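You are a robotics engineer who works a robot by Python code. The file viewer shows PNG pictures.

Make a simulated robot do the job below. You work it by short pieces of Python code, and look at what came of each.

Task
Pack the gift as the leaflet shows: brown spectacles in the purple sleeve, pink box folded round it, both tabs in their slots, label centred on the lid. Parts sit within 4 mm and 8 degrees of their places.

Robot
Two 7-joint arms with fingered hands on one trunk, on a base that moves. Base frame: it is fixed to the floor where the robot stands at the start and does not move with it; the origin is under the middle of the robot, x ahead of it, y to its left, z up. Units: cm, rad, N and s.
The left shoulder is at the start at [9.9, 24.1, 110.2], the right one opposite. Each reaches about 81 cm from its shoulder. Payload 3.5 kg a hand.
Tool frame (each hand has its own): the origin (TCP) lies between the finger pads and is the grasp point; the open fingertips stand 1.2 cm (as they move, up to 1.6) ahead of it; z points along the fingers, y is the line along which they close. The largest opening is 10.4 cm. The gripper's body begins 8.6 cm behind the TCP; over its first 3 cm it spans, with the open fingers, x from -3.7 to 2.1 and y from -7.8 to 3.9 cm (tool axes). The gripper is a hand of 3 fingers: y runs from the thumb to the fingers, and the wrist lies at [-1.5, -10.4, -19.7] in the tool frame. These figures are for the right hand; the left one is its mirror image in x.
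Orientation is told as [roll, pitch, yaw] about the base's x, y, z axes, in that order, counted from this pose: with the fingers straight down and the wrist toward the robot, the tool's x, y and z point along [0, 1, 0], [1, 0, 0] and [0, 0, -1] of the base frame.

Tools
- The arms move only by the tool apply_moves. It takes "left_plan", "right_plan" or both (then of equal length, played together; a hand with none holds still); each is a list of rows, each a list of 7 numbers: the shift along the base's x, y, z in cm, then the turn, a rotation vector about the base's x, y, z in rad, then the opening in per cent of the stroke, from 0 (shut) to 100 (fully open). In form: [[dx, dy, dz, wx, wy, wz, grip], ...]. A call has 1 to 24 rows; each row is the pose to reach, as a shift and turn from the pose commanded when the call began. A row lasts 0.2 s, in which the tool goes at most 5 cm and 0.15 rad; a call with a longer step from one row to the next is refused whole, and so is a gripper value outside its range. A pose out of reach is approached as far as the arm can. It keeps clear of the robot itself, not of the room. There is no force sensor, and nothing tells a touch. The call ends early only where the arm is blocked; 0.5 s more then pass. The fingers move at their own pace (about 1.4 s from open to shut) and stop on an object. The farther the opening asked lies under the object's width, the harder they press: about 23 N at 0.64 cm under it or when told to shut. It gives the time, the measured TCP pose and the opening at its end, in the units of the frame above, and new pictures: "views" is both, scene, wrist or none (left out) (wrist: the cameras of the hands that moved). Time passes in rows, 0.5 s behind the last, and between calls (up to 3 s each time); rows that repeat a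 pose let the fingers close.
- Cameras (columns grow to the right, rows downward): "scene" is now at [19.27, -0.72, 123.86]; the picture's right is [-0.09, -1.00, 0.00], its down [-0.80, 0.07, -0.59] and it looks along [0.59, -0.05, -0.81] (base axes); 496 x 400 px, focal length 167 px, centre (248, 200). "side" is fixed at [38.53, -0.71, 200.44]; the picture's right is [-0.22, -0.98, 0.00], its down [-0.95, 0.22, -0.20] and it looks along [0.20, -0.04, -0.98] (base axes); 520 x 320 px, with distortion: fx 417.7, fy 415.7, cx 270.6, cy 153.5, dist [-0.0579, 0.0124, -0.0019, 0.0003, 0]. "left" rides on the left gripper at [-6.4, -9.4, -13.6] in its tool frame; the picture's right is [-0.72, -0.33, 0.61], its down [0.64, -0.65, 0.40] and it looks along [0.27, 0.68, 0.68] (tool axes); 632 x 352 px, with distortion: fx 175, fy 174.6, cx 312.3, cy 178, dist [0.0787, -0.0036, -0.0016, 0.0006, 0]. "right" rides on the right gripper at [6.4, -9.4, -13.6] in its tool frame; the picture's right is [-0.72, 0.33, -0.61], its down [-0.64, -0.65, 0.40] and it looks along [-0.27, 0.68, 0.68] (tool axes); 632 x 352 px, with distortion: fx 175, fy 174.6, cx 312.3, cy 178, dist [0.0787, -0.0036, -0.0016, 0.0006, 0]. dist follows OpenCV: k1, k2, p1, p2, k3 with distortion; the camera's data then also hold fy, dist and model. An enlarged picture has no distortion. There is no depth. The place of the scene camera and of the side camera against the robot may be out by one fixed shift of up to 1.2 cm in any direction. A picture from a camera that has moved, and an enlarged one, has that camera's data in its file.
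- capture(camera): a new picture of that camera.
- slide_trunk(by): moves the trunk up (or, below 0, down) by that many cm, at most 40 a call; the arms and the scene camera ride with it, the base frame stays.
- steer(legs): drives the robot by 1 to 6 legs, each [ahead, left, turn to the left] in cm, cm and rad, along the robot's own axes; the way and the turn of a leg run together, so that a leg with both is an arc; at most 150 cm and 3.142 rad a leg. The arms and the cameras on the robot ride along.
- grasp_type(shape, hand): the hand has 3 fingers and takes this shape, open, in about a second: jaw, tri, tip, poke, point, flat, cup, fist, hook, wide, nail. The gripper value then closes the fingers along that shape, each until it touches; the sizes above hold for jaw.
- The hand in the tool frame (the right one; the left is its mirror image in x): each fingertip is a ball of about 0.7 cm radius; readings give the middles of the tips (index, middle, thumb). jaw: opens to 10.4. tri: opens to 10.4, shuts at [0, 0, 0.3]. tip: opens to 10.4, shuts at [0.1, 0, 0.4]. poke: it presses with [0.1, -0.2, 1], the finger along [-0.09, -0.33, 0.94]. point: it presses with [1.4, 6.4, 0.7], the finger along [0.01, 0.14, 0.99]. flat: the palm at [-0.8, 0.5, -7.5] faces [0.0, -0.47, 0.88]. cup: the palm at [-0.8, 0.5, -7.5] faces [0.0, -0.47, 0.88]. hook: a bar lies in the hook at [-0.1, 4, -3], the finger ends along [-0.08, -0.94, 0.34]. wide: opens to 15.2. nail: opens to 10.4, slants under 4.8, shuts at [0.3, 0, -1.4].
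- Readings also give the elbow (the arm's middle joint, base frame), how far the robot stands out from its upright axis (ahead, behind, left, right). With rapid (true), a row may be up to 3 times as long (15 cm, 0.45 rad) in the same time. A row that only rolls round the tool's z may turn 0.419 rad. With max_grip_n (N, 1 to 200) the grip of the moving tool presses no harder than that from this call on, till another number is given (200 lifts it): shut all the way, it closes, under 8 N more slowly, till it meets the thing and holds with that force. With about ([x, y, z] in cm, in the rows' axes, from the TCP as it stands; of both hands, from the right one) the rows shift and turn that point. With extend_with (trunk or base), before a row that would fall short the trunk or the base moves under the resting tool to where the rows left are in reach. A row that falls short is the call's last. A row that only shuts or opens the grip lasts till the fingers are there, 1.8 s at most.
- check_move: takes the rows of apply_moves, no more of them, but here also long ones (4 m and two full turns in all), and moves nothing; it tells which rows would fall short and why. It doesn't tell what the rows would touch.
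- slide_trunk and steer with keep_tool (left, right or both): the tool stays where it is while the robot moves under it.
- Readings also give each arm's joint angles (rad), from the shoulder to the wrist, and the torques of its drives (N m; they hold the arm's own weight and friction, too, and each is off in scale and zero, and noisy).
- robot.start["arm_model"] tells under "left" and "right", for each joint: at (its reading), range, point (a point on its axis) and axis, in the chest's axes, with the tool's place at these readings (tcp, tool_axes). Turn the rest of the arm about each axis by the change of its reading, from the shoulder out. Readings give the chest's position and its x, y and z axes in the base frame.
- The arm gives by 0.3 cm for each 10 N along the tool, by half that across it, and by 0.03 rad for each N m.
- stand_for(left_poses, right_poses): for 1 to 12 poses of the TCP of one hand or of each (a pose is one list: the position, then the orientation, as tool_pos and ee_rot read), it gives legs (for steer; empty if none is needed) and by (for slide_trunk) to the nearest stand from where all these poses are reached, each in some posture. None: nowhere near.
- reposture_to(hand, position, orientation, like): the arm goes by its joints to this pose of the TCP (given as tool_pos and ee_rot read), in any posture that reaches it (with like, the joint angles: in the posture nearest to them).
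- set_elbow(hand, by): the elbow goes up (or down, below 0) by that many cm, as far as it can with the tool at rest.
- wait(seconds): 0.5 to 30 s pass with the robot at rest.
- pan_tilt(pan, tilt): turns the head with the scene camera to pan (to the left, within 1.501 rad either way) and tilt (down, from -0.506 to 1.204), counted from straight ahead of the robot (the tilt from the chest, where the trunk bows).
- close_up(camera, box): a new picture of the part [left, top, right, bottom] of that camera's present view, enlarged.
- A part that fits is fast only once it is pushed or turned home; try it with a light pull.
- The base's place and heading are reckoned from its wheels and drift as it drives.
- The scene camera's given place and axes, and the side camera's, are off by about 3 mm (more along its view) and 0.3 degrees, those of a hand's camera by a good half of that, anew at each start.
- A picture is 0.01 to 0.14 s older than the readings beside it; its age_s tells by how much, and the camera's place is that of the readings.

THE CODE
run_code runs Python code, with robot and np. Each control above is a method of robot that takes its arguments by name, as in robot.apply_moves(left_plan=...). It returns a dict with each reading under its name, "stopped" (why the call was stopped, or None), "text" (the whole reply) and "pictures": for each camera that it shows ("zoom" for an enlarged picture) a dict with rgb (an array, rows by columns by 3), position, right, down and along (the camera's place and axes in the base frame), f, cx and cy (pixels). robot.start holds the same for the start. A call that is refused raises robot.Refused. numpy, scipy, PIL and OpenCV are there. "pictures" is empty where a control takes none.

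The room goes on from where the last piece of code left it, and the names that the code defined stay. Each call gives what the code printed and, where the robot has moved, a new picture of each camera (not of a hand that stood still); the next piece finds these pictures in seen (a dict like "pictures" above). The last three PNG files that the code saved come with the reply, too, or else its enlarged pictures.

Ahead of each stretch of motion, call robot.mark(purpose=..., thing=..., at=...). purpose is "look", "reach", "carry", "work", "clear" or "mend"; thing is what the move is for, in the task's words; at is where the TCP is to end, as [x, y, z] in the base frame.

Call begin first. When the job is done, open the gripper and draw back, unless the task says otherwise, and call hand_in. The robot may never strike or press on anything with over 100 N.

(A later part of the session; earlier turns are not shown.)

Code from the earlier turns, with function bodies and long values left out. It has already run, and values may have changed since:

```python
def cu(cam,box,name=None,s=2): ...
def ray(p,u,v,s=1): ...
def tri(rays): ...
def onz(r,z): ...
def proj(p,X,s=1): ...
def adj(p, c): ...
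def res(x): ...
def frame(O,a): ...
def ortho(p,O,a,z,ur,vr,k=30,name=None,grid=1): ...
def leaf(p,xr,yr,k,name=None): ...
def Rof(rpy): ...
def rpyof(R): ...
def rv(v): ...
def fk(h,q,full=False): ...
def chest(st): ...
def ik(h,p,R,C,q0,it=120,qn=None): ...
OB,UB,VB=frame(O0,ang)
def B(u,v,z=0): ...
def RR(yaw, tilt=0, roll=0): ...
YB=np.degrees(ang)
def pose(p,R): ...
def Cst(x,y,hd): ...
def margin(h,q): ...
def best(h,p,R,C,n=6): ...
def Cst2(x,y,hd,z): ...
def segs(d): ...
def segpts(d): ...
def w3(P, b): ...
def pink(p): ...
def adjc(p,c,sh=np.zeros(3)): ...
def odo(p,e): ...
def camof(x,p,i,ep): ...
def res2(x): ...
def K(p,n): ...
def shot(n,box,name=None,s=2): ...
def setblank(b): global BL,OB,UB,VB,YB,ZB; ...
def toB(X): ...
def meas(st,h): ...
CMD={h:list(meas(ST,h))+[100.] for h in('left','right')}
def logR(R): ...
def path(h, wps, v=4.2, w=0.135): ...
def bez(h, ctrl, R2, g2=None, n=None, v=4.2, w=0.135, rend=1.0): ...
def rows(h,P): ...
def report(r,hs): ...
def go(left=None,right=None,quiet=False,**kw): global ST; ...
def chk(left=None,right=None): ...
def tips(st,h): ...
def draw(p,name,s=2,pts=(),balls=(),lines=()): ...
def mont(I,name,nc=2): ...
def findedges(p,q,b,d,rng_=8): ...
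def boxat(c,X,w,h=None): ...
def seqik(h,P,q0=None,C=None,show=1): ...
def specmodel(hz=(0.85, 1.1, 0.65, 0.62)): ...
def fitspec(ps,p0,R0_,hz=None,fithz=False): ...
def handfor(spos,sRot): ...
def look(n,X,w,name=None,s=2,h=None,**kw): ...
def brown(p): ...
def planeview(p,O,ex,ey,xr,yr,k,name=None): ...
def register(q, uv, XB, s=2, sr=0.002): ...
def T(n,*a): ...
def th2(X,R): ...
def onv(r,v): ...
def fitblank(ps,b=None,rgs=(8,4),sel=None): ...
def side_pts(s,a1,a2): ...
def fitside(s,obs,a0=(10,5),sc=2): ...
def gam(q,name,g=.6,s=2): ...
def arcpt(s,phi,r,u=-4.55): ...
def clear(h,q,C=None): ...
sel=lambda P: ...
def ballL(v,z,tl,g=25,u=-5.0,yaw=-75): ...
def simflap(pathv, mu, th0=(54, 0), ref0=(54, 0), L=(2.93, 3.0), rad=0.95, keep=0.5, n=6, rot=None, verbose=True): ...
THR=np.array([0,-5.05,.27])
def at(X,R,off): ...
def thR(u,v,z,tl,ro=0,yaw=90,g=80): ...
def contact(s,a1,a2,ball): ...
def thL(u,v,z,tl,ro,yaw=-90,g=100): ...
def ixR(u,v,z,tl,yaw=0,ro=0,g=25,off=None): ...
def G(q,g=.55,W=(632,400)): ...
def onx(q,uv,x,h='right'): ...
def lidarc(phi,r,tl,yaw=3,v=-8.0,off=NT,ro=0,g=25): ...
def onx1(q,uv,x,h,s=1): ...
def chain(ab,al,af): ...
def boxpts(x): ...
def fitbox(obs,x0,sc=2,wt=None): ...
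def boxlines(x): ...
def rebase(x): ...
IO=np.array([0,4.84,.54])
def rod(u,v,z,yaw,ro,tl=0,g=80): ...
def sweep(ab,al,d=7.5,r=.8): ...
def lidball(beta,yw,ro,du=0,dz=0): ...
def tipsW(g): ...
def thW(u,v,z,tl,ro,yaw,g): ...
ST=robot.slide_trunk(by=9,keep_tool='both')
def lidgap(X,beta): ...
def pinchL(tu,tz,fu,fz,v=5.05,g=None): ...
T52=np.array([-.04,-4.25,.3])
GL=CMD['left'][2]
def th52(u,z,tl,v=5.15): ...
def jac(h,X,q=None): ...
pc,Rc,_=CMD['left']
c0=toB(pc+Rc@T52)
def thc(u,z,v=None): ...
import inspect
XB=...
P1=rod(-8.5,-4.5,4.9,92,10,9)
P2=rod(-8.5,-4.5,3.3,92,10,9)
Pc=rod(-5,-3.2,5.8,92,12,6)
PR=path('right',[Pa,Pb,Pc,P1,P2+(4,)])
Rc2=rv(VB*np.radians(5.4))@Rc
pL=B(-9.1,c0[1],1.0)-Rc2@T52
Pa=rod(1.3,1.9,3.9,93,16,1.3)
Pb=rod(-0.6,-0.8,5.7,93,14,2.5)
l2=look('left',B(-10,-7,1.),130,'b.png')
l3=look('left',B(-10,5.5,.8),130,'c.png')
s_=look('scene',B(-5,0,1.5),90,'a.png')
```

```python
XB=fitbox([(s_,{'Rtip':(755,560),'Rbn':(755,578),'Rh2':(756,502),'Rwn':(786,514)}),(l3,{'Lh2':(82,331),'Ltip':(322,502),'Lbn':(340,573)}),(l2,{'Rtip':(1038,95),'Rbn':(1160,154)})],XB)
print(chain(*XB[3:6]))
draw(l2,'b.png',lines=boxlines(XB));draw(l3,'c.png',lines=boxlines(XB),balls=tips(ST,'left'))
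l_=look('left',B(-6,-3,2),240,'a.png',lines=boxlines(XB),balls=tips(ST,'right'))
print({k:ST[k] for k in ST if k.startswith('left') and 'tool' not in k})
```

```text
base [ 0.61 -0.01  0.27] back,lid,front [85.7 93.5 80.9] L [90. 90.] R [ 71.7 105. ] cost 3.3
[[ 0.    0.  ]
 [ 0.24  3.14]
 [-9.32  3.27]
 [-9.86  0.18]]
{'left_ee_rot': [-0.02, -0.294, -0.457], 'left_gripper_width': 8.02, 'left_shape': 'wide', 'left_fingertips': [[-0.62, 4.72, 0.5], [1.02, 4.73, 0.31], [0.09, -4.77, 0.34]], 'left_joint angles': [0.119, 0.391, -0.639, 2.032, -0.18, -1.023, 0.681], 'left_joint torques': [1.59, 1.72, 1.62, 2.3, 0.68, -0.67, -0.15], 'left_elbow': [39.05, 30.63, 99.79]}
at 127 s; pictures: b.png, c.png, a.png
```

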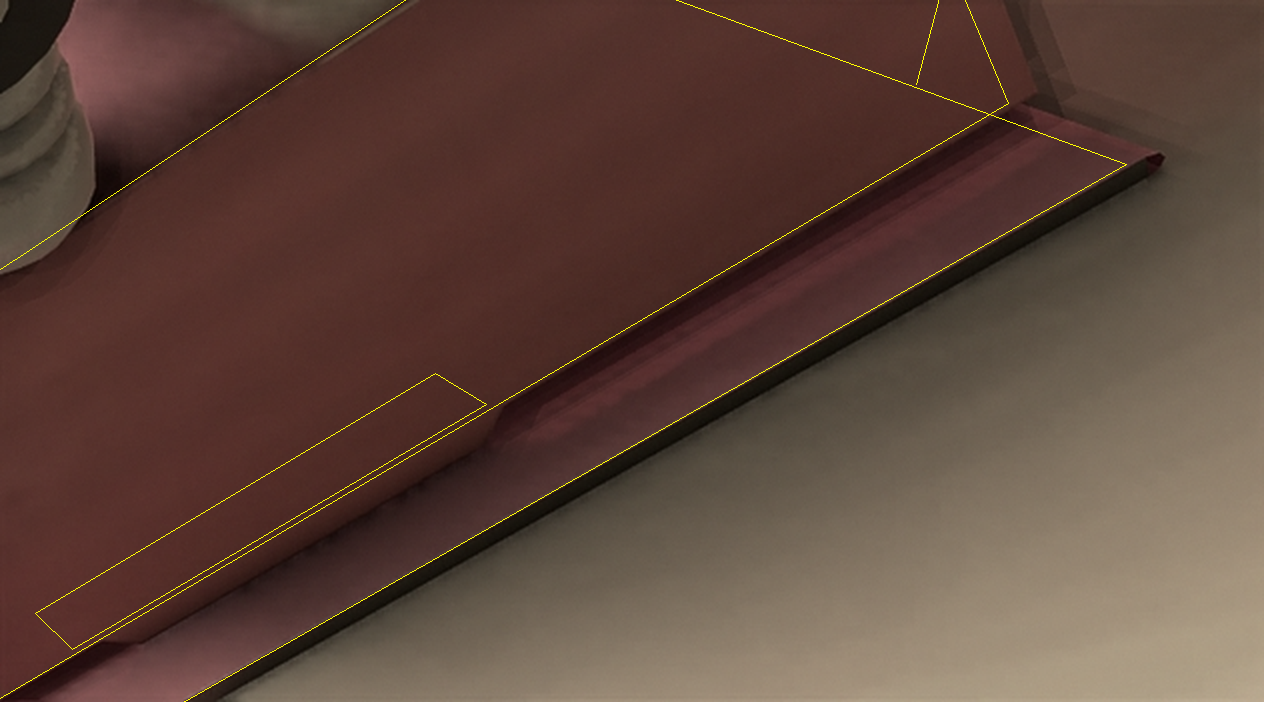

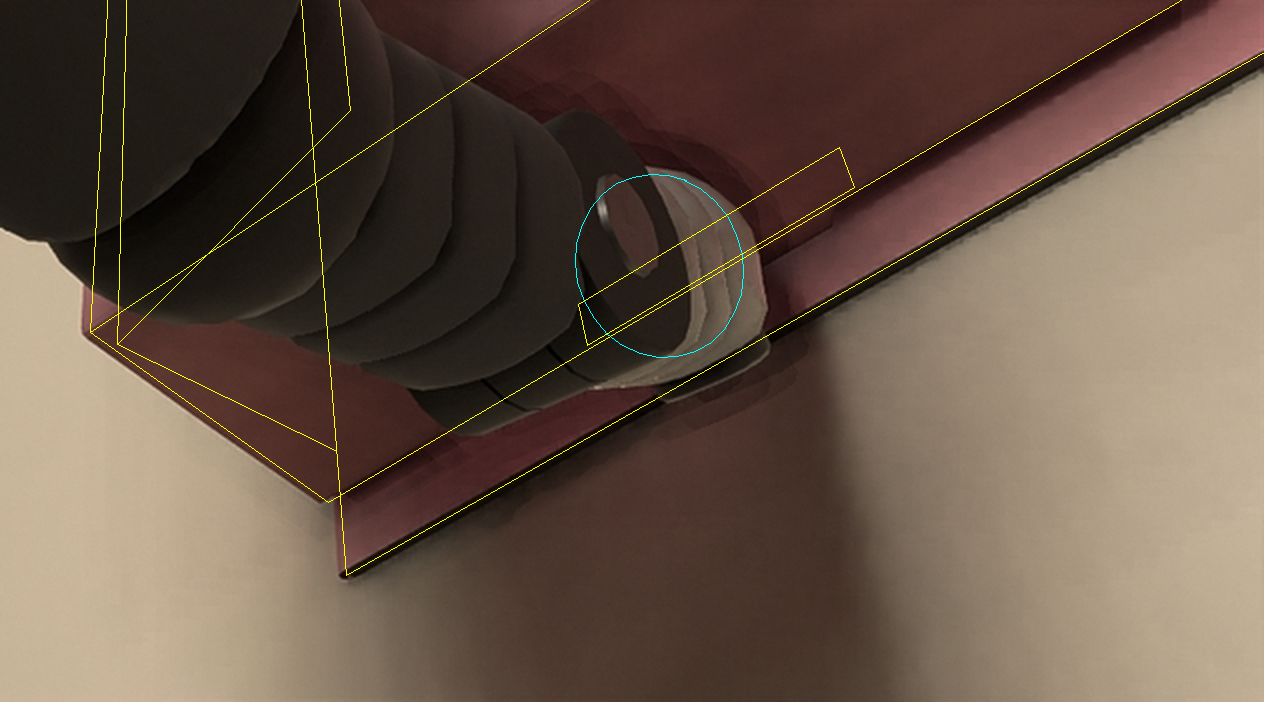

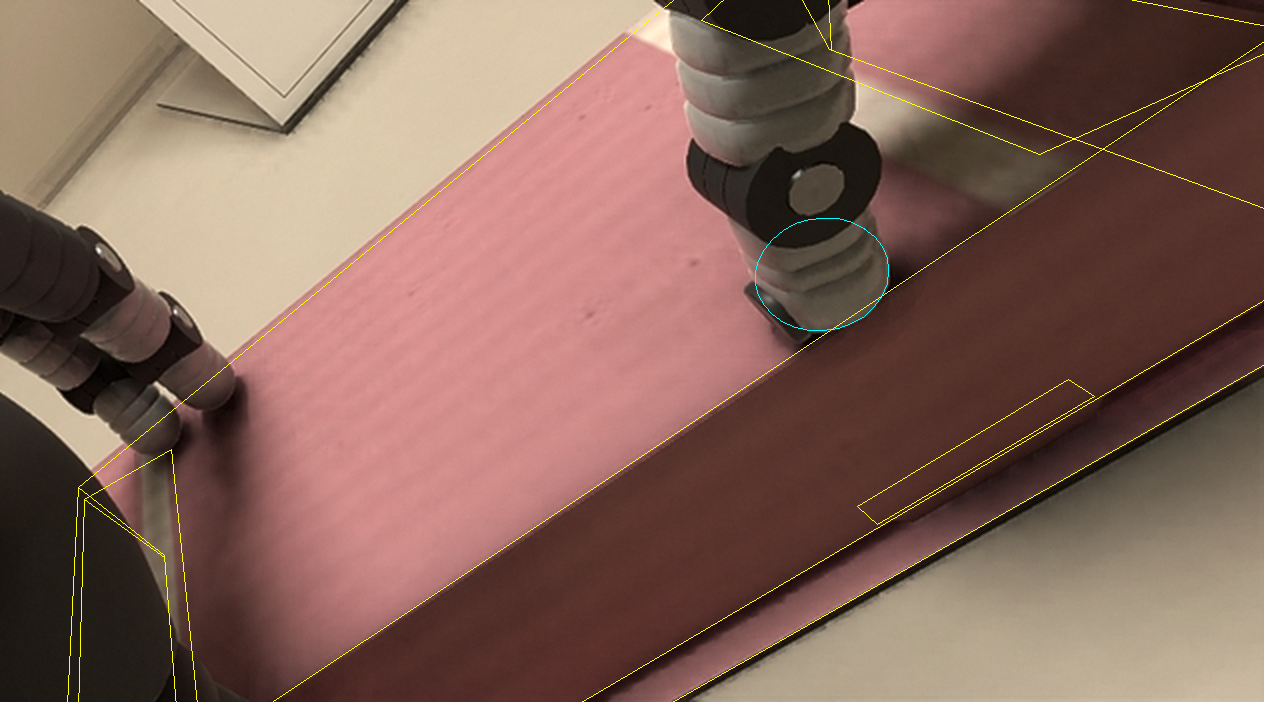

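```python
pL2=pL+np.array([0,0,-.1])
robot.mark(purpose='mend',thing='push the tabs back over their slots',at=pL2.tolist())
r=go(left=[(pL2,Rc2,47),(pL2,Rc2,43),(pL2,Rc2,43),(pL2,Rc2,43)],max_grip_n=20)
print(toB(tips(ST,'right')),toB(tips(ST,'left')))
l2=look('left',B(-9.5,-7,1.),130,'b.png');gam(l2,'b.png',.5)
l3=look('left',B(-9.5,5.5,.8),130,'c.png');gam(l3,'c.png',.5)
s_=look('scene',B(-5,0,1.5),90,'a.png')
```

```text
t 127.6 stopped None
left tcp [66.64 -1.72 88.21] inB [-5.3   5.08  2.95] err [-0.19  0.08  0.62] roterr [-0.48 -0.9  -0.29] w 8.03 
  tips [[-0.6, 4.4, 0.54], [1.02, 4.73, 0.31], [-0.03, -4.74, 0.3]] 
  q [0.119, 0.394, -0.639, 2.032, -0.175, -1.021, 0.681] tau [1.26, 1.98, 2.19, 1.75, 0.39, -0.42, -0.08] elbow [38.85, 30.27, 99.93]
[[ -8.35  -4.72   3.8 ]
 [ -6.55 -10.75   7.69]
 [ -8.23 -14.45   2.22]] [[-0.9   4.69  3.7 ]
 [-0.73  6.33  3.98]
 [-9.74  4.81  1.31]]
at 128 s; pictures: scene, side, b.png, c.png, a.png
```

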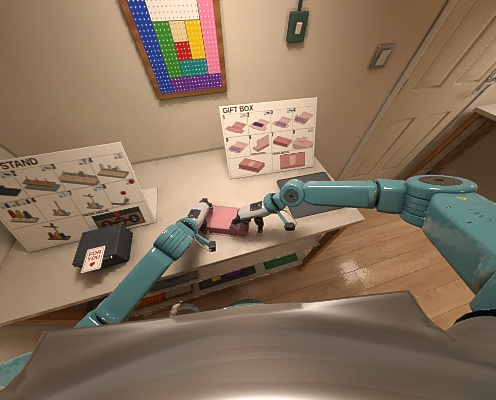

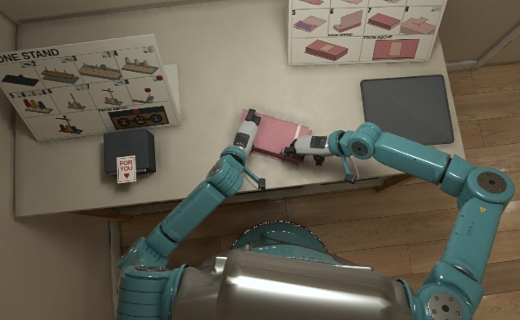

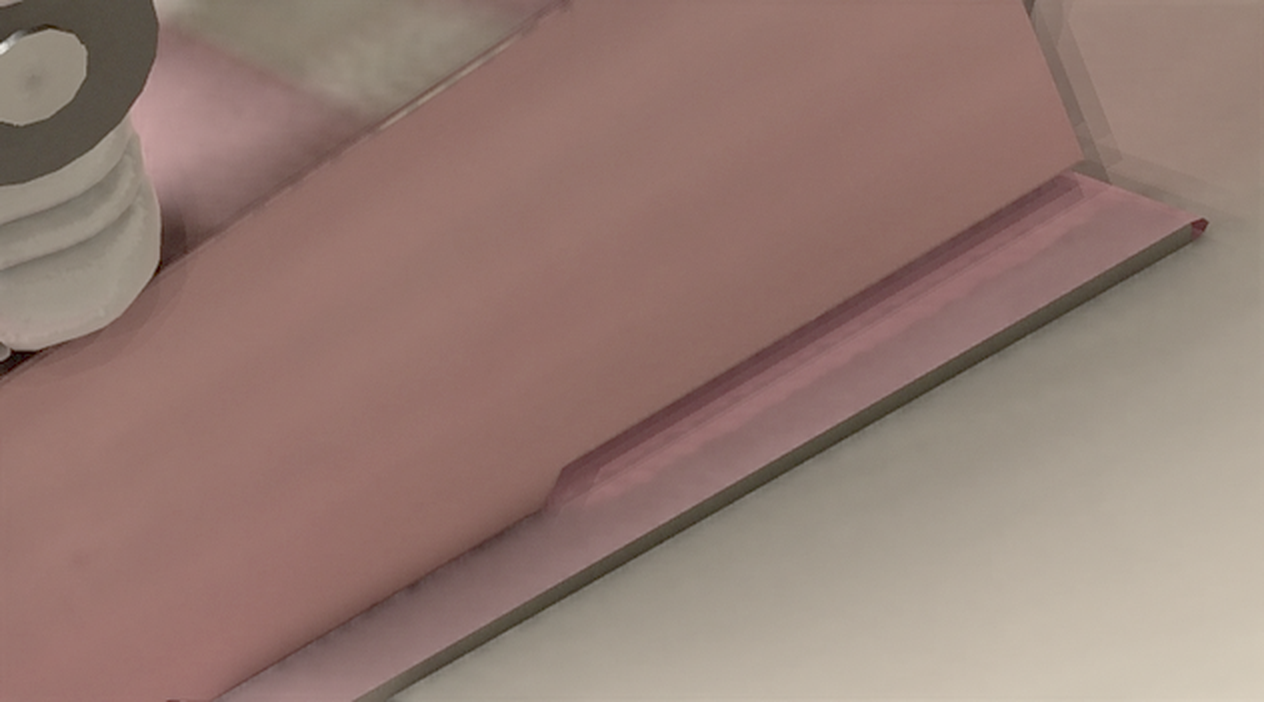

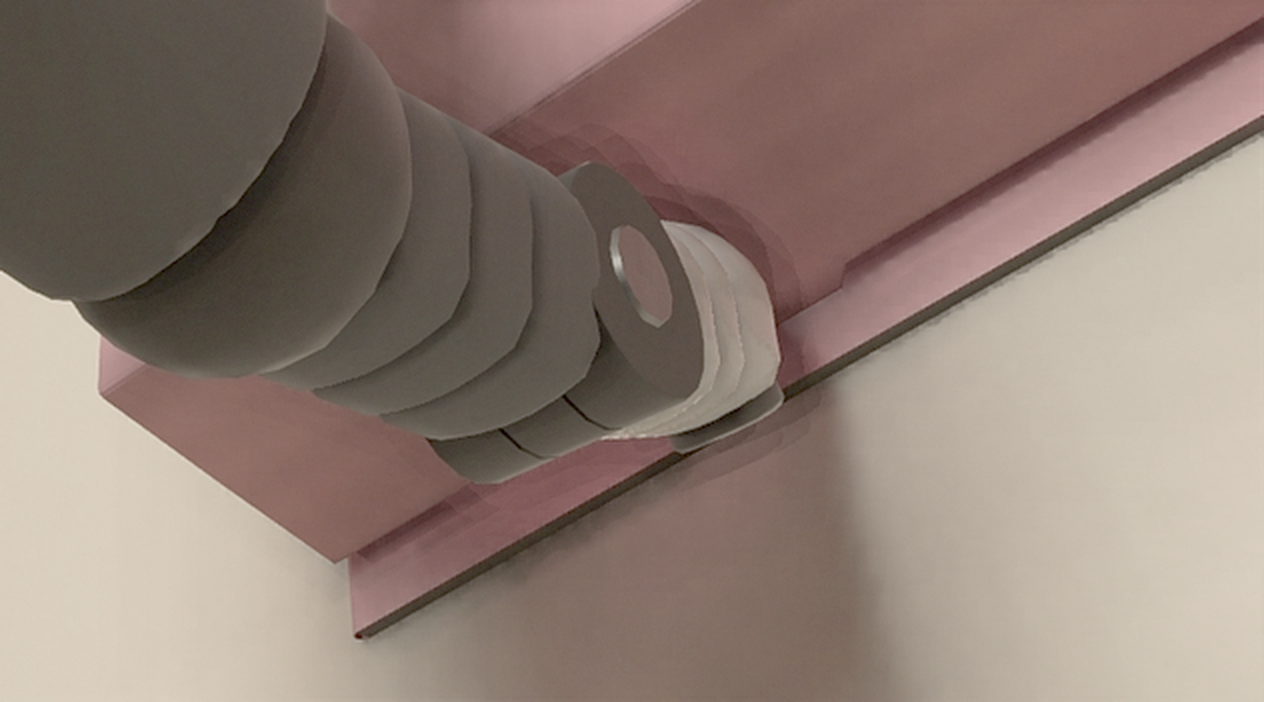

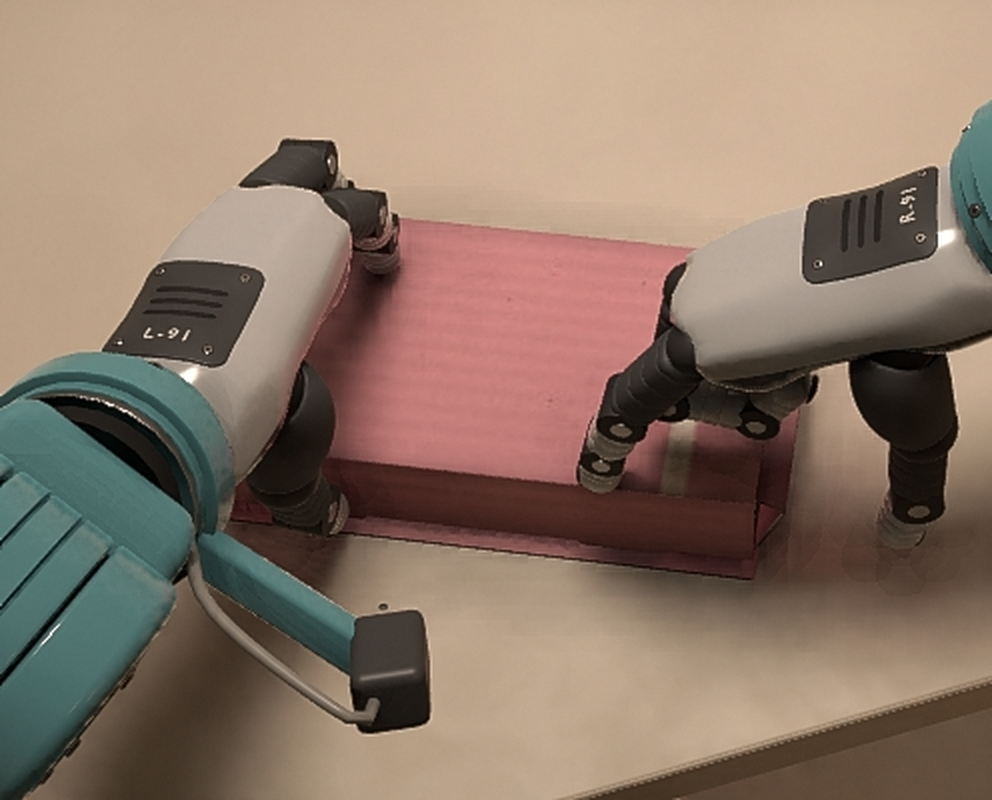

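```python
XB=rebase(XB)
print(toB(tips(ST,'right')),toB(tips(ST,'left')),toB(CMD['left'][0]+CMD['left'][1]@[0,-4.74,.3]))
def thp(u,z,tl,g,y,zz,v=4.85):
    R=RR(YB+1,tl,-1.5);return (at(B(u,v,z),R,[0,-y,zz]),R,g)
PL=path('left',[thp(-10.2,1.25,21,56,4.78,.33)+(2,),thp(-10.3,1.25,19,71,5.9,.15)+(3,),thp(-10.3,1.15,5.5,71,5.9,.15)+(4,)])
for p in PL: print(toB(p[0]+p[1]@[0,np.interp(p[2],[55,71],[4.75,5.9]),.3]),p[2])
PRp=[(CMD['right'][0]+[0,0,-.22],CMD['right'][1],80)]
chk(left=PL,right=PRp);print(toB(PL[-1][0]+PL[-1][1]@[-6.4,-9.4,-13.6]))
```

```text
[[ -8.98  -4.67   3.8 ]
 [ -7.21 -10.71   7.69]
 [ -8.91 -14.4    2.22]] [[ -1.49   4.71   3.7 ]
 [ -1.31   6.34   3.98]
 [-10.33   4.87   1.31]] [-10.16   4.9    0.77]
[-1.17  5.23  4.01] 49.5
[-1.25  5.1   4.72] 56.0
[-0.53  5.11  4.8 ] 61.0
[0.18 5.13 4.88] 66.0
[0.9  5.14 4.95] 71.0
[1.07 5.13 4.25] 71.0
[1.22 5.11 3.55] 71.0
[1.35 5.1  2.84] 71.0
[1.46 5.08 2.13] 71.0
9 rows; every row is in reach
left fingertips at the last pose, as now bent (base frame): [[71.3, -5.0, 87.1], [72.3, -3.7, 87.1], [63.5, -0.3, 86.4]]
right fingertips at the last pose, as now bent (base frame): [[59.3, -8.6, 88.6], [58.0, -14.7, 92.6], [54.6, -17.2, 87.2]]
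[-15.    -1.28  14.66]
at 128 s; pictures: scene, side
```

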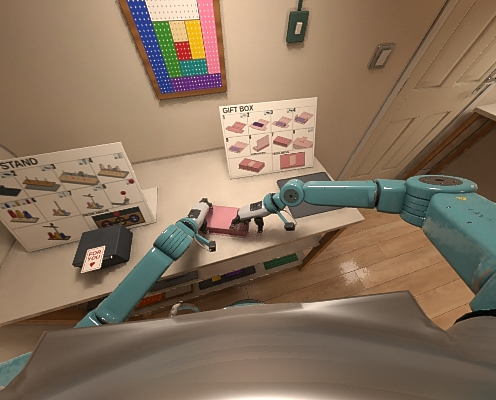

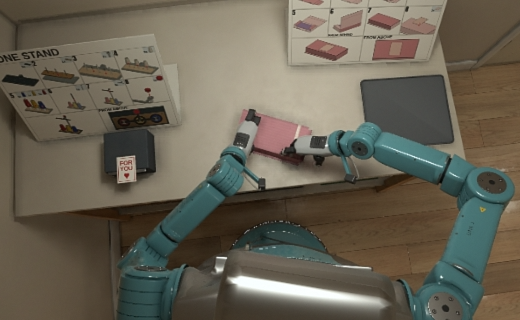

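```python
robot.mark(purpose='mend',thing='take the pink box across its front and back walls',at=PL[-1][0].tolist())
gs=[52,58,64,71,71]
P=[(p[0],p[1],g) for p,g in zip(PL[:5],gs)]
r=go(left=P,right=PRp)
print(toB(tips(ST,'right')),toB(tips(ST,'left')))
l_=look('left',B(-6,0,2),300,'a.png',lines=boxlines(XB),balls=tips(ST,'left'))
s_=look('scene',B(-5,0,1.5),90,'b.png',lines=boxlines(XB))
```

```text
t 129.0 stopped None
left tcp [67.49 -2.2  88.53] inB [-4.91  5.11  3.27] err [-0.07  0.16 -0.04] roterr [ 0.13  0.29 -0.07] w 10.57 
  tips [[-0.65, 5.67, 0.27], [1.13, 5.95, 0.29], [0.01, -6.09, 0.02]] 
  q [0.124, 0.403, -0.637, 2.023, -0.175, -0.97, 0.677] tau [4.17, 0.48, 3.2, 6.31, -0.16, 0.48, -0.13] elbow [39.01, 30.9, 100.08]
right tcp [ 57.11 -13.01  88.56] inB [-8.74 -9.38  3.3 ] err [ 0.22 -0.2   0.29] roterr [ 0.54 -0.6  -0.39] w 8.26 
  tips [[0.03, 4.86, 0.4], [-0.89, -0.46, -4.66], [-0.04, -5.0, 0.36]] 
  q [1.15, 0.623, -1.672, 1.696, 1.665, -0.527, -0.522] tau [8.66, 0.8, 3.27, 1.02, -0.05, -0.15, -0.03] elbow [36.13, -45.6, 115.88]
[[ -8.82  -4.52   3.73]
 [ -7.07 -10.58   7.6 ]
 [ -8.78 -14.25   2.11]] [[  0.56   4.59   4.85]
 [  0.8    6.37   4.87]
 [-10.67   4.97   1.3 ]]
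at 129 s; pictures: scene, left, side, a.png, b.png
```

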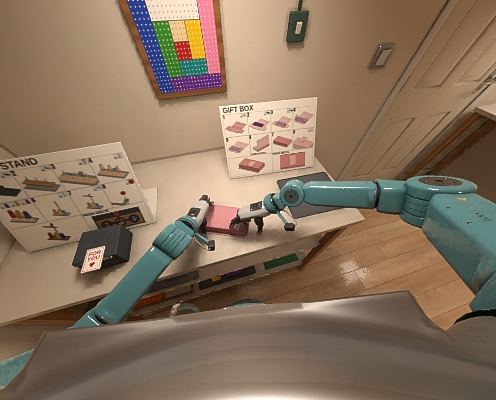

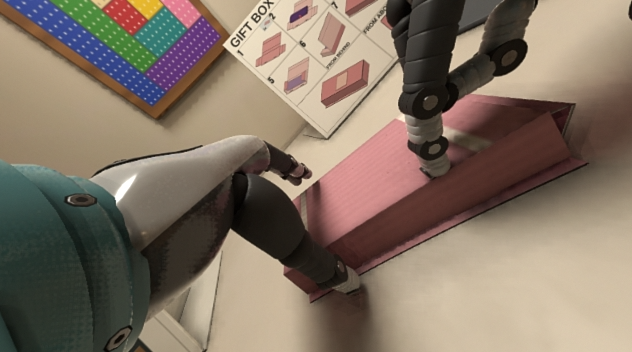

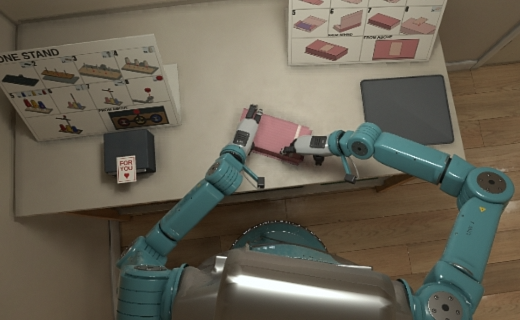

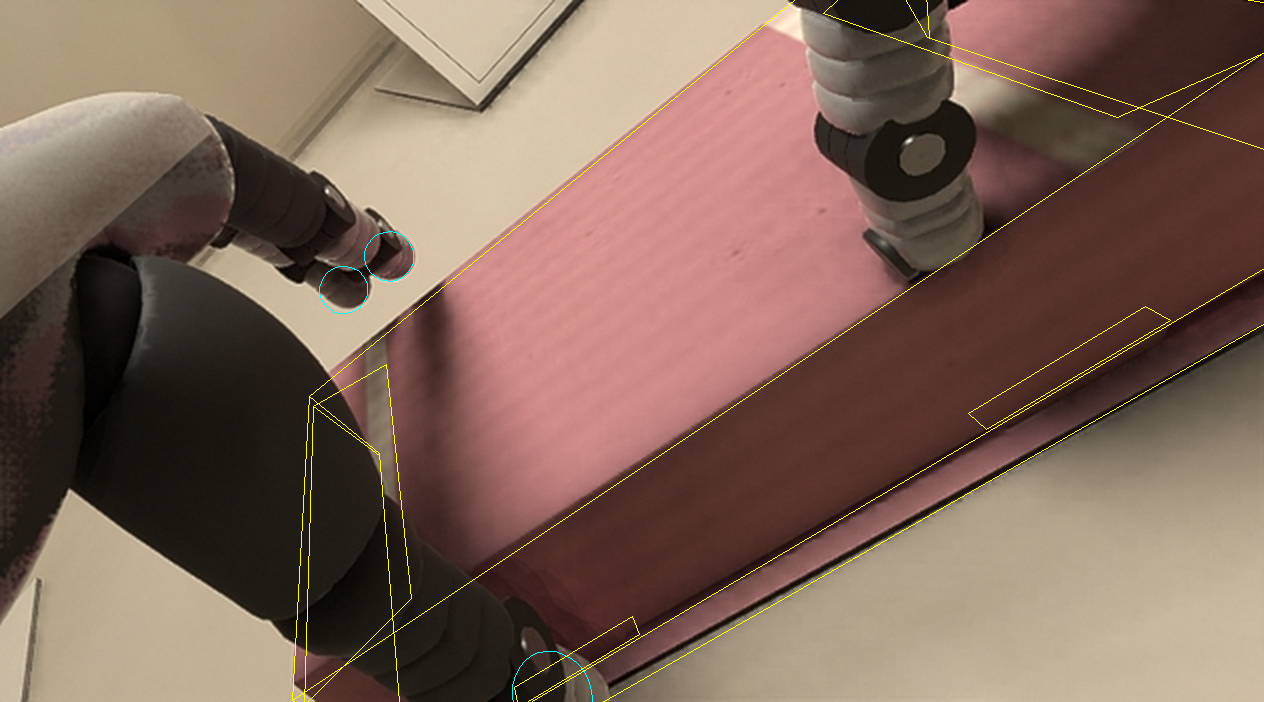

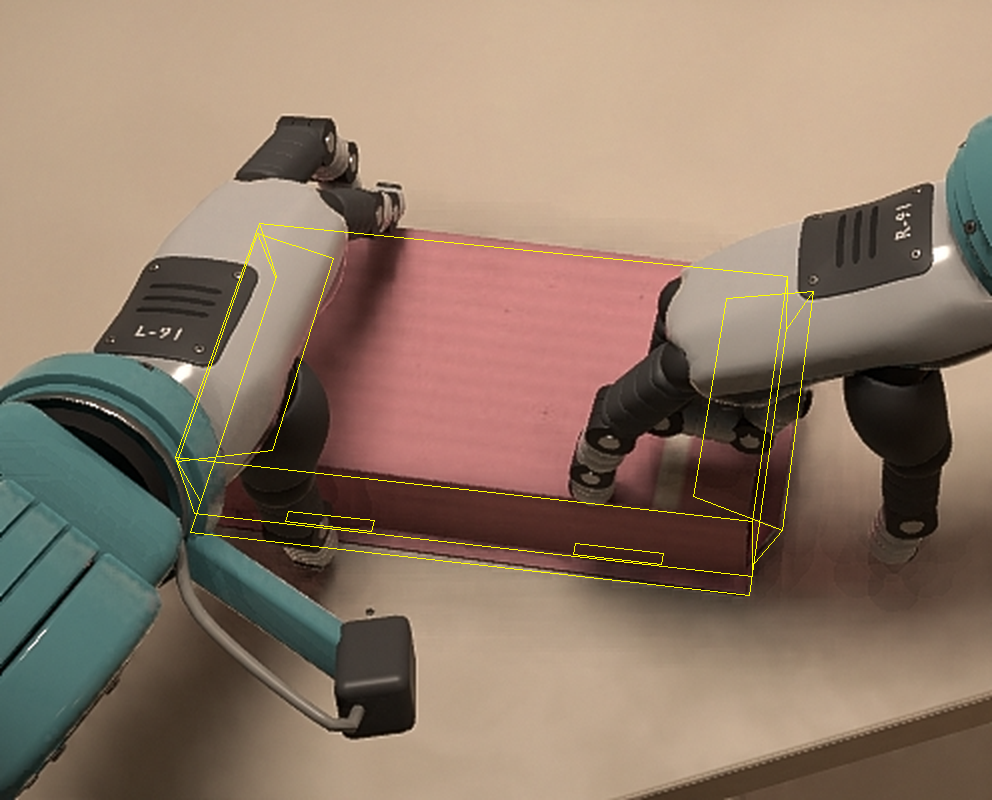

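```python
Pm=thp(-10.3,1.25,14,71,6.09,.02);Pe=thp(-10.3,1.15,5.5,71,6.09,.02)
robot.mark(purpose='work',thing='front wall and tabs of the pink box',at=Pe[0].tolist())
PL=path('left',[Pm+(2,),Pe+(3,)])+[(Pe[0],Pe[1],71),(Pe[0],Pe[1],63),(Pe[0],Pe[1],56),(Pe[0],Pe[1],56),(Pe[0],Pe[1],56)]
c=CMD['right'];PR=[(c[0],c[1],80)]*8+[(c[0]+[0,0,.3]+.15*UB,c[1],80)]
r=go(left=PL,right=PR,max_grip_n=20)
print(toB(tips(ST,'right')),toB(tips(ST,'left')))
l2=look('left',B(-9.5,-6,1.),130,'b.png');gam(l2,'b.png',.5)
l3=look('left',B(-9.5,5.5,.8),130,'c.png');gam(l3,'c.png',.5)
s_=look('scene',B(-5,0,1.5),90,'a.png')
```

```text
t 131.9 stopped None
left tcp [67.97 -2.49 86.9 ] inB [-4.35  5.09  1.64] err [-0.04  0.15 -0.11] roterr [-0.35 -0.33 -0.28] w 10.23 
  tips [[-0.57, 5.95, 0.08], [1.05, 5.88, 0.41], [0.01, -5.31, 0.41]] 
  q [0.274, 0.367, -0.651, 1.923, 0.058, -1.182, 0.579] tau [6.32, 0.48, 4.0, 4.8, -0.33, 0.3, -0.09] elbow [42.81, 28.27, 100.6]
right tcp [ 57.17 -13.09  88.78] inB [-8.65 -9.42  3.52] err [ 0.14 -0.2   0.21] roterr [ 0.27 -0.26 -0.36] w 8.38 
  tips [[0.02, 4.87, 0.34], [-0.89, -0.46, -4.66], [-0.04, -5.0, 0.36]] 
  q [1.171, 0.62, -1.695, 1.695, 1.677, -0.52, -0.518] tau [10.48, 1.49, 3.88, 1.62, 0.17, -0.07, 0.04] elbow [36.64, -45.41, 116.08]
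[[ -8.71  -4.56   3.97]
 [ -6.97 -10.59   7.82]
 [ -8.69 -14.3    2.36]] [[ 1.59  4.61  2.19]
 [ 1.53  6.21  1.81]
 [-9.58  5.    0.68]]
at 132 s; pictures: scene, left, side, b.png, c.png, a.png
```

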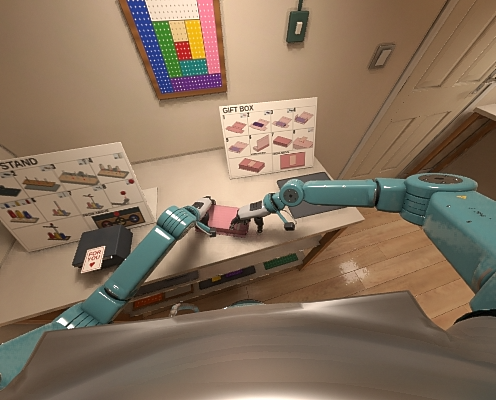

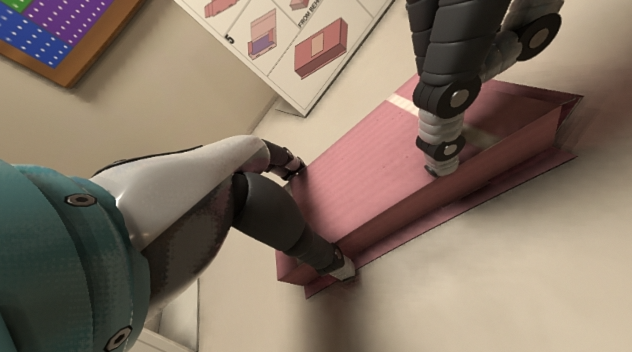

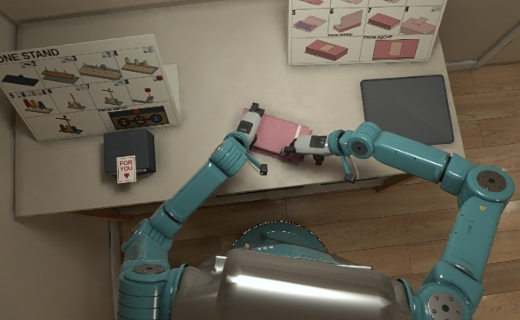

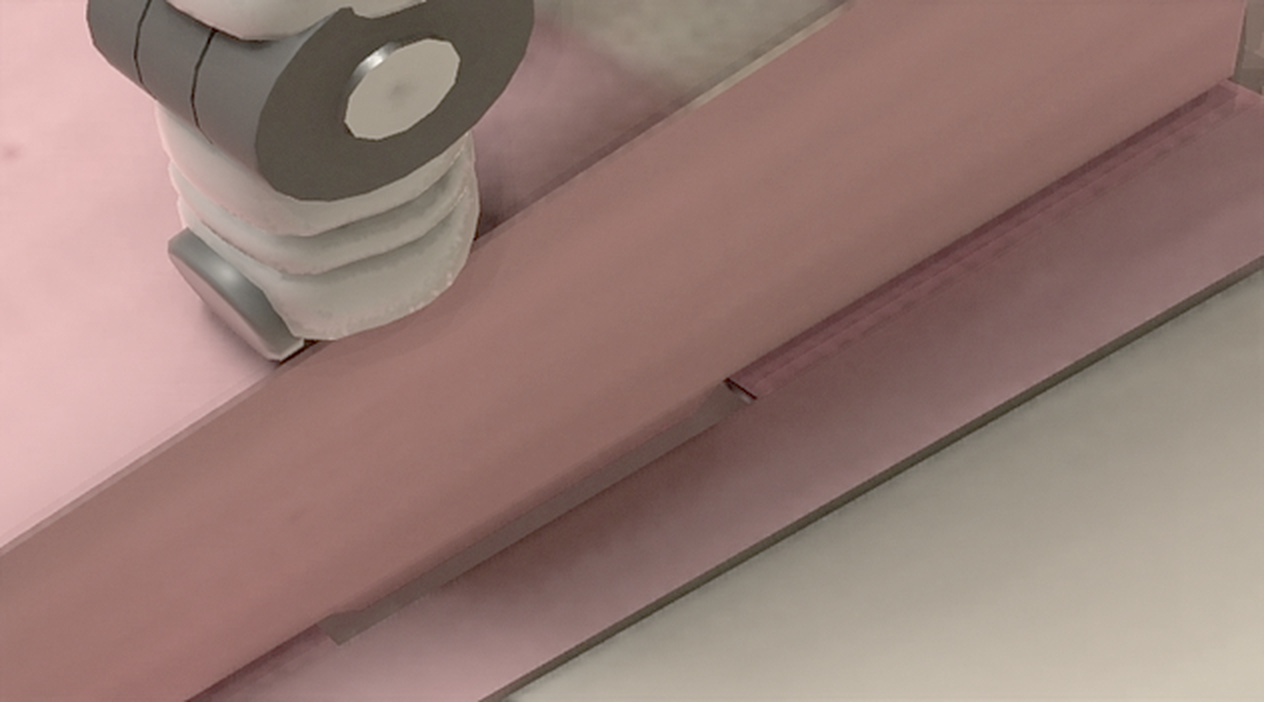

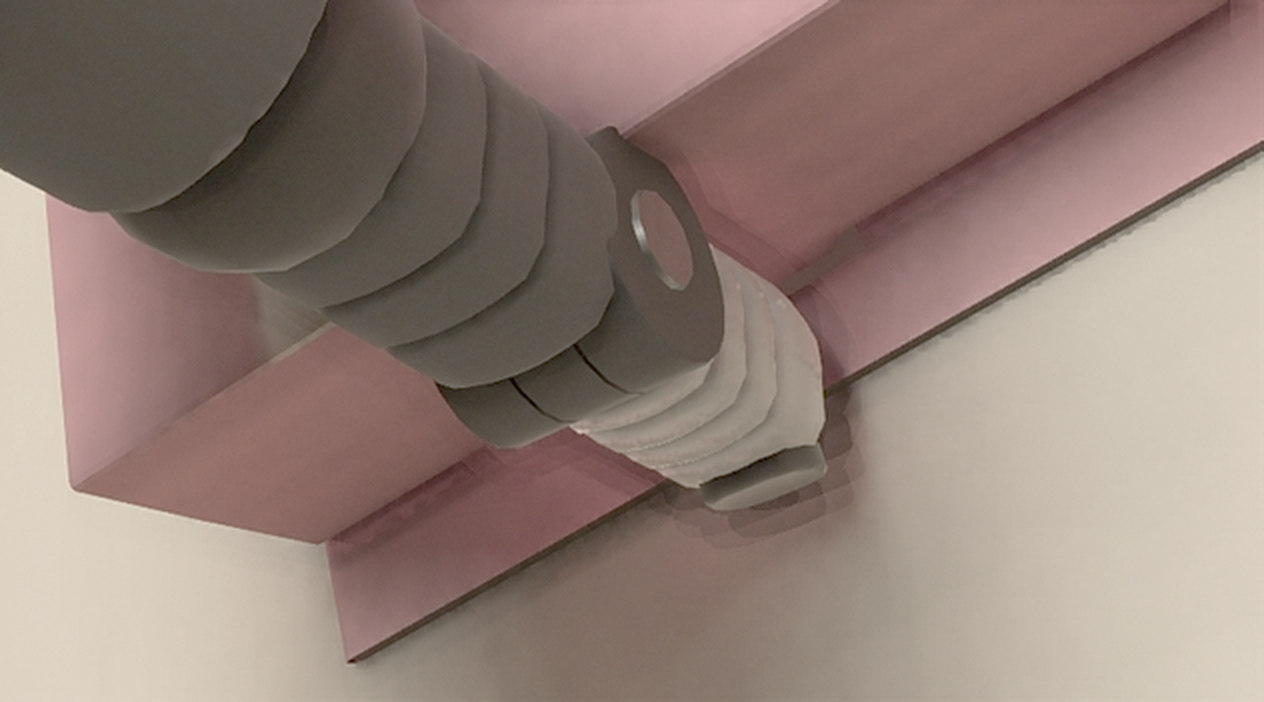

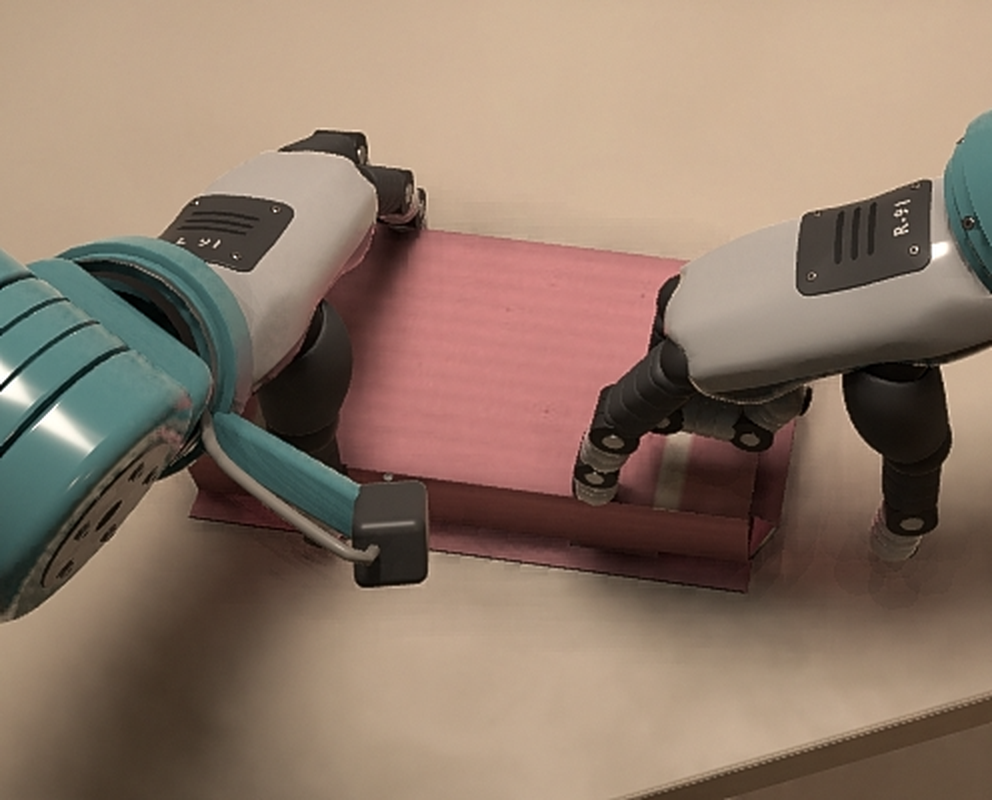

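```python
XB=fitbox([(s_,{'Rtip':(749,558),'Rbn':(747,592),'Rh2':(750,520),'Rwn':(781,527),'Lbn':(189,514)}),(l3,{'Lh2':(73,488),'Ltip':(322,544),'Lbn':(348,659),'Ls1':(863,246)}),(l2,{'Rtip':(1235,75),'Rs2':(758,399),'Rs1':(338,646)})],XB)
print(chain(*XB[3:6]));XB=rebase(XB)
print(toB(tips(ST,'right')),toB(tips(ST,'left')))
draw(l2,'b.png',lines=boxlines(XB),balls=tips(ST,'right'));draw(l3,'c.png',lines=boxlines(XB),balls=tips(ST,'left'))
w_=look('right',B(-8.5,-3,2),150,'a.png');gam(w_,'a.png',.55)
```

```text
base [ 0.26 -0.16 -1.39] back,lid,front [88.  91.4 88.9] L [90. 90.] R [ 70.2 105. ] cost 6.4
[[ 0.    0.  ]
 [ 0.11  3.15]
 [-9.45  3.24]
 [-9.54  0.1 ]]
[[ -8.86  -4.61   3.97]
 [ -6.97 -10.6    7.82]
 [ -8.6  -14.35   2.36]] [[ 1.21  4.8   2.19]
 [ 1.12  6.41  1.81]
 [-9.96  4.93  0.68]]
at 132 s; pictures: b.png, c.png, a.png
```

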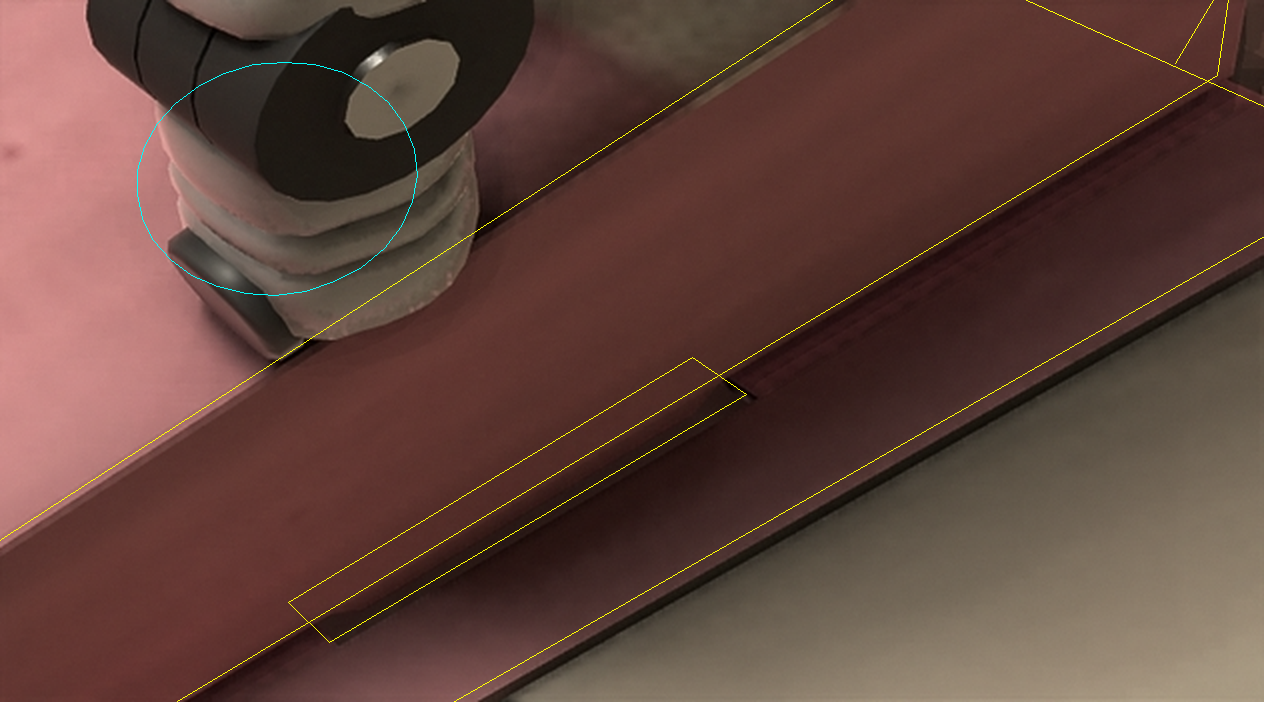

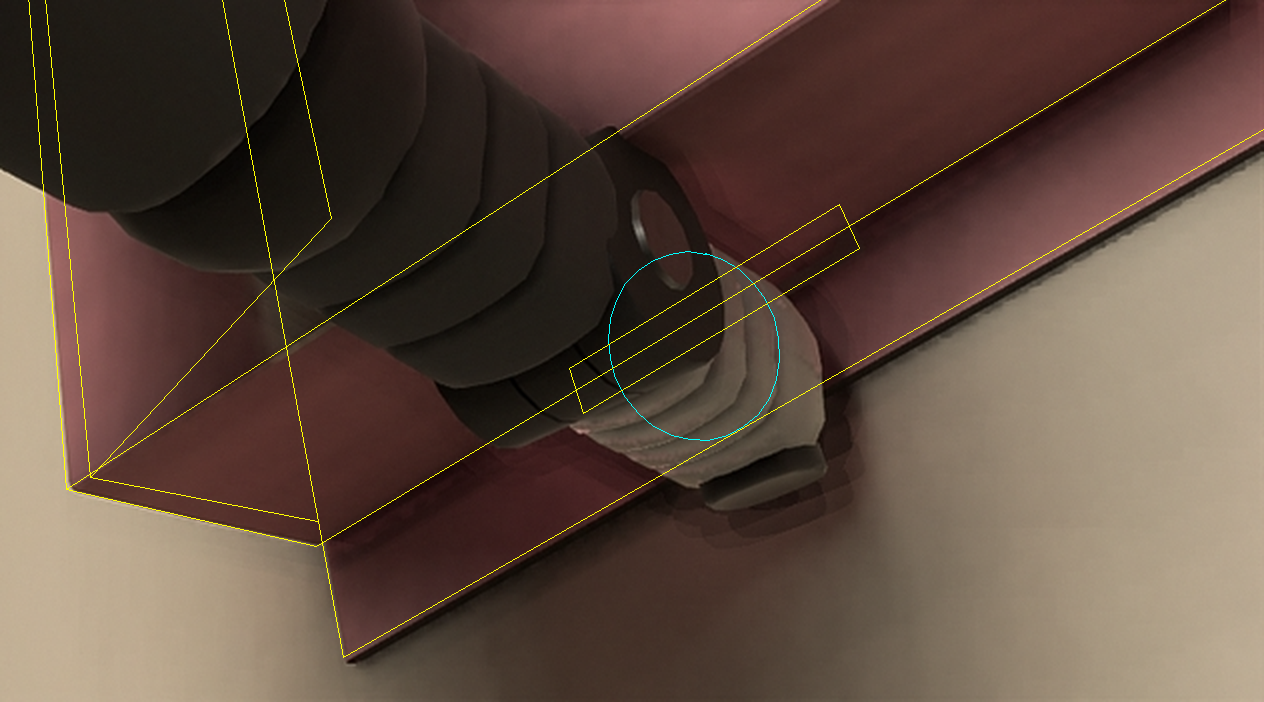

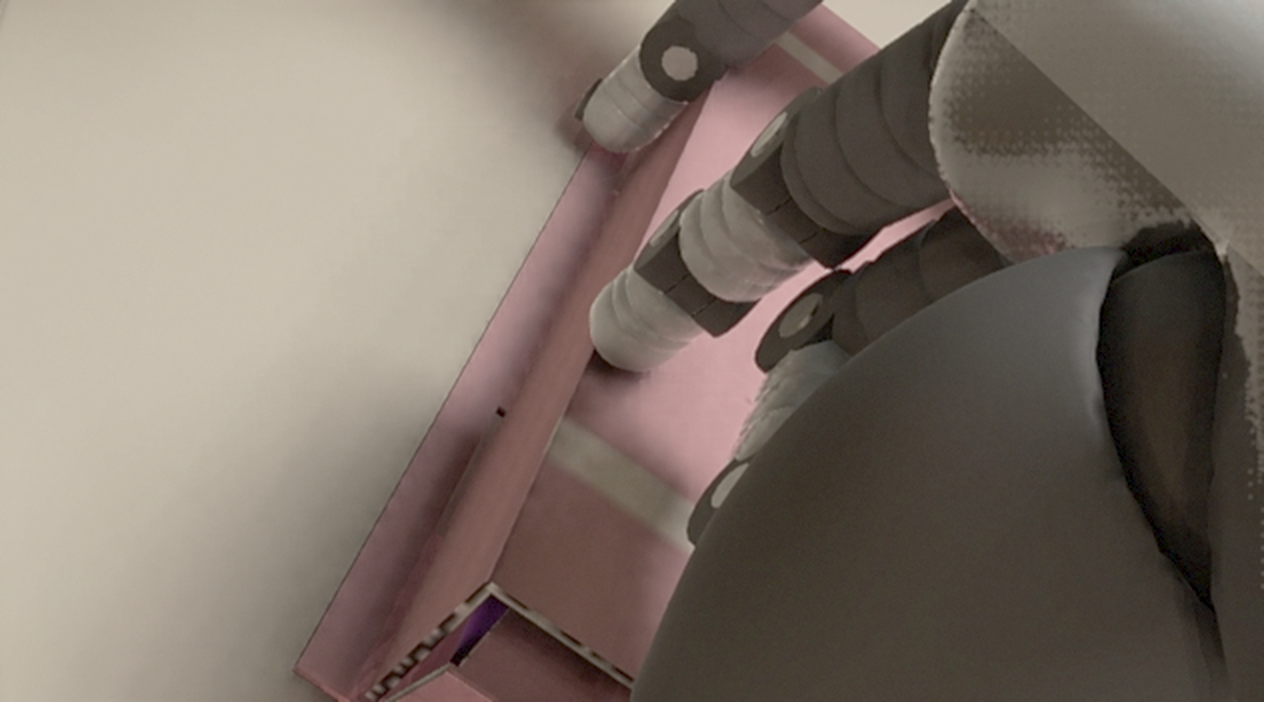

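```python
c=CMD['right'];print(toB(c[0]+c[1]@IO))
p=c[0]+.2*UB+[0,0,-.7]
robot.mark(purpose='work',thing='press the tabs home in their slots',at=p.tolist())
r=go(right=path('right',[(c[0]+.2*UB+[0,0,-.1],None,80,1),(p,None,80,3)]))
print(toB(tips(ST,'right')),toB(tips(ST,'left')))
l2=look('left',B(-9.5,-6,1.),130,'b.png');gam(l2,'b.png',.5)
l3=look('left',B(-9.5,5.5,.8),130,'c.png');gam(l3,'c.png',.5)
w_=look('right',B(-8.5,-5,2),150,'a.png');gam(w_,'a.png',.55)
```

```text
[-9.13 -4.51  3.53]
t 132.8 stopped None
right tcp [ 57.36 -13.    88.36] inB [-8.56 -9.3   3.1 ] err [ 0.16 -0.01  0.49] roterr [ 0.92 -0.75 -0.26] w 8.16 
  tips [[0.02, 4.87, 0.34], [-0.89, -0.46, -4.66], [-0.04, -5.0, 0.36]] 
  q [1.152, 0.618, -1.679, 1.677, 1.702, -0.52, -0.56] tau [6.89, 1.79, 1.15, -0.91, -0.55, -0.42, -0.03] elbow [36.5, -45.11, 115.94]
[[ -8.75  -4.45   3.62]
 [ -6.85 -10.48   7.39]
 [ -8.47 -14.16   1.87]] [[ 1.22  4.79  2.19]
 [ 1.12  6.4   1.81]
 [-9.95  4.92  0.61]]
at 133 s; pictures: scene, side, b.png, c.png, a.png
```

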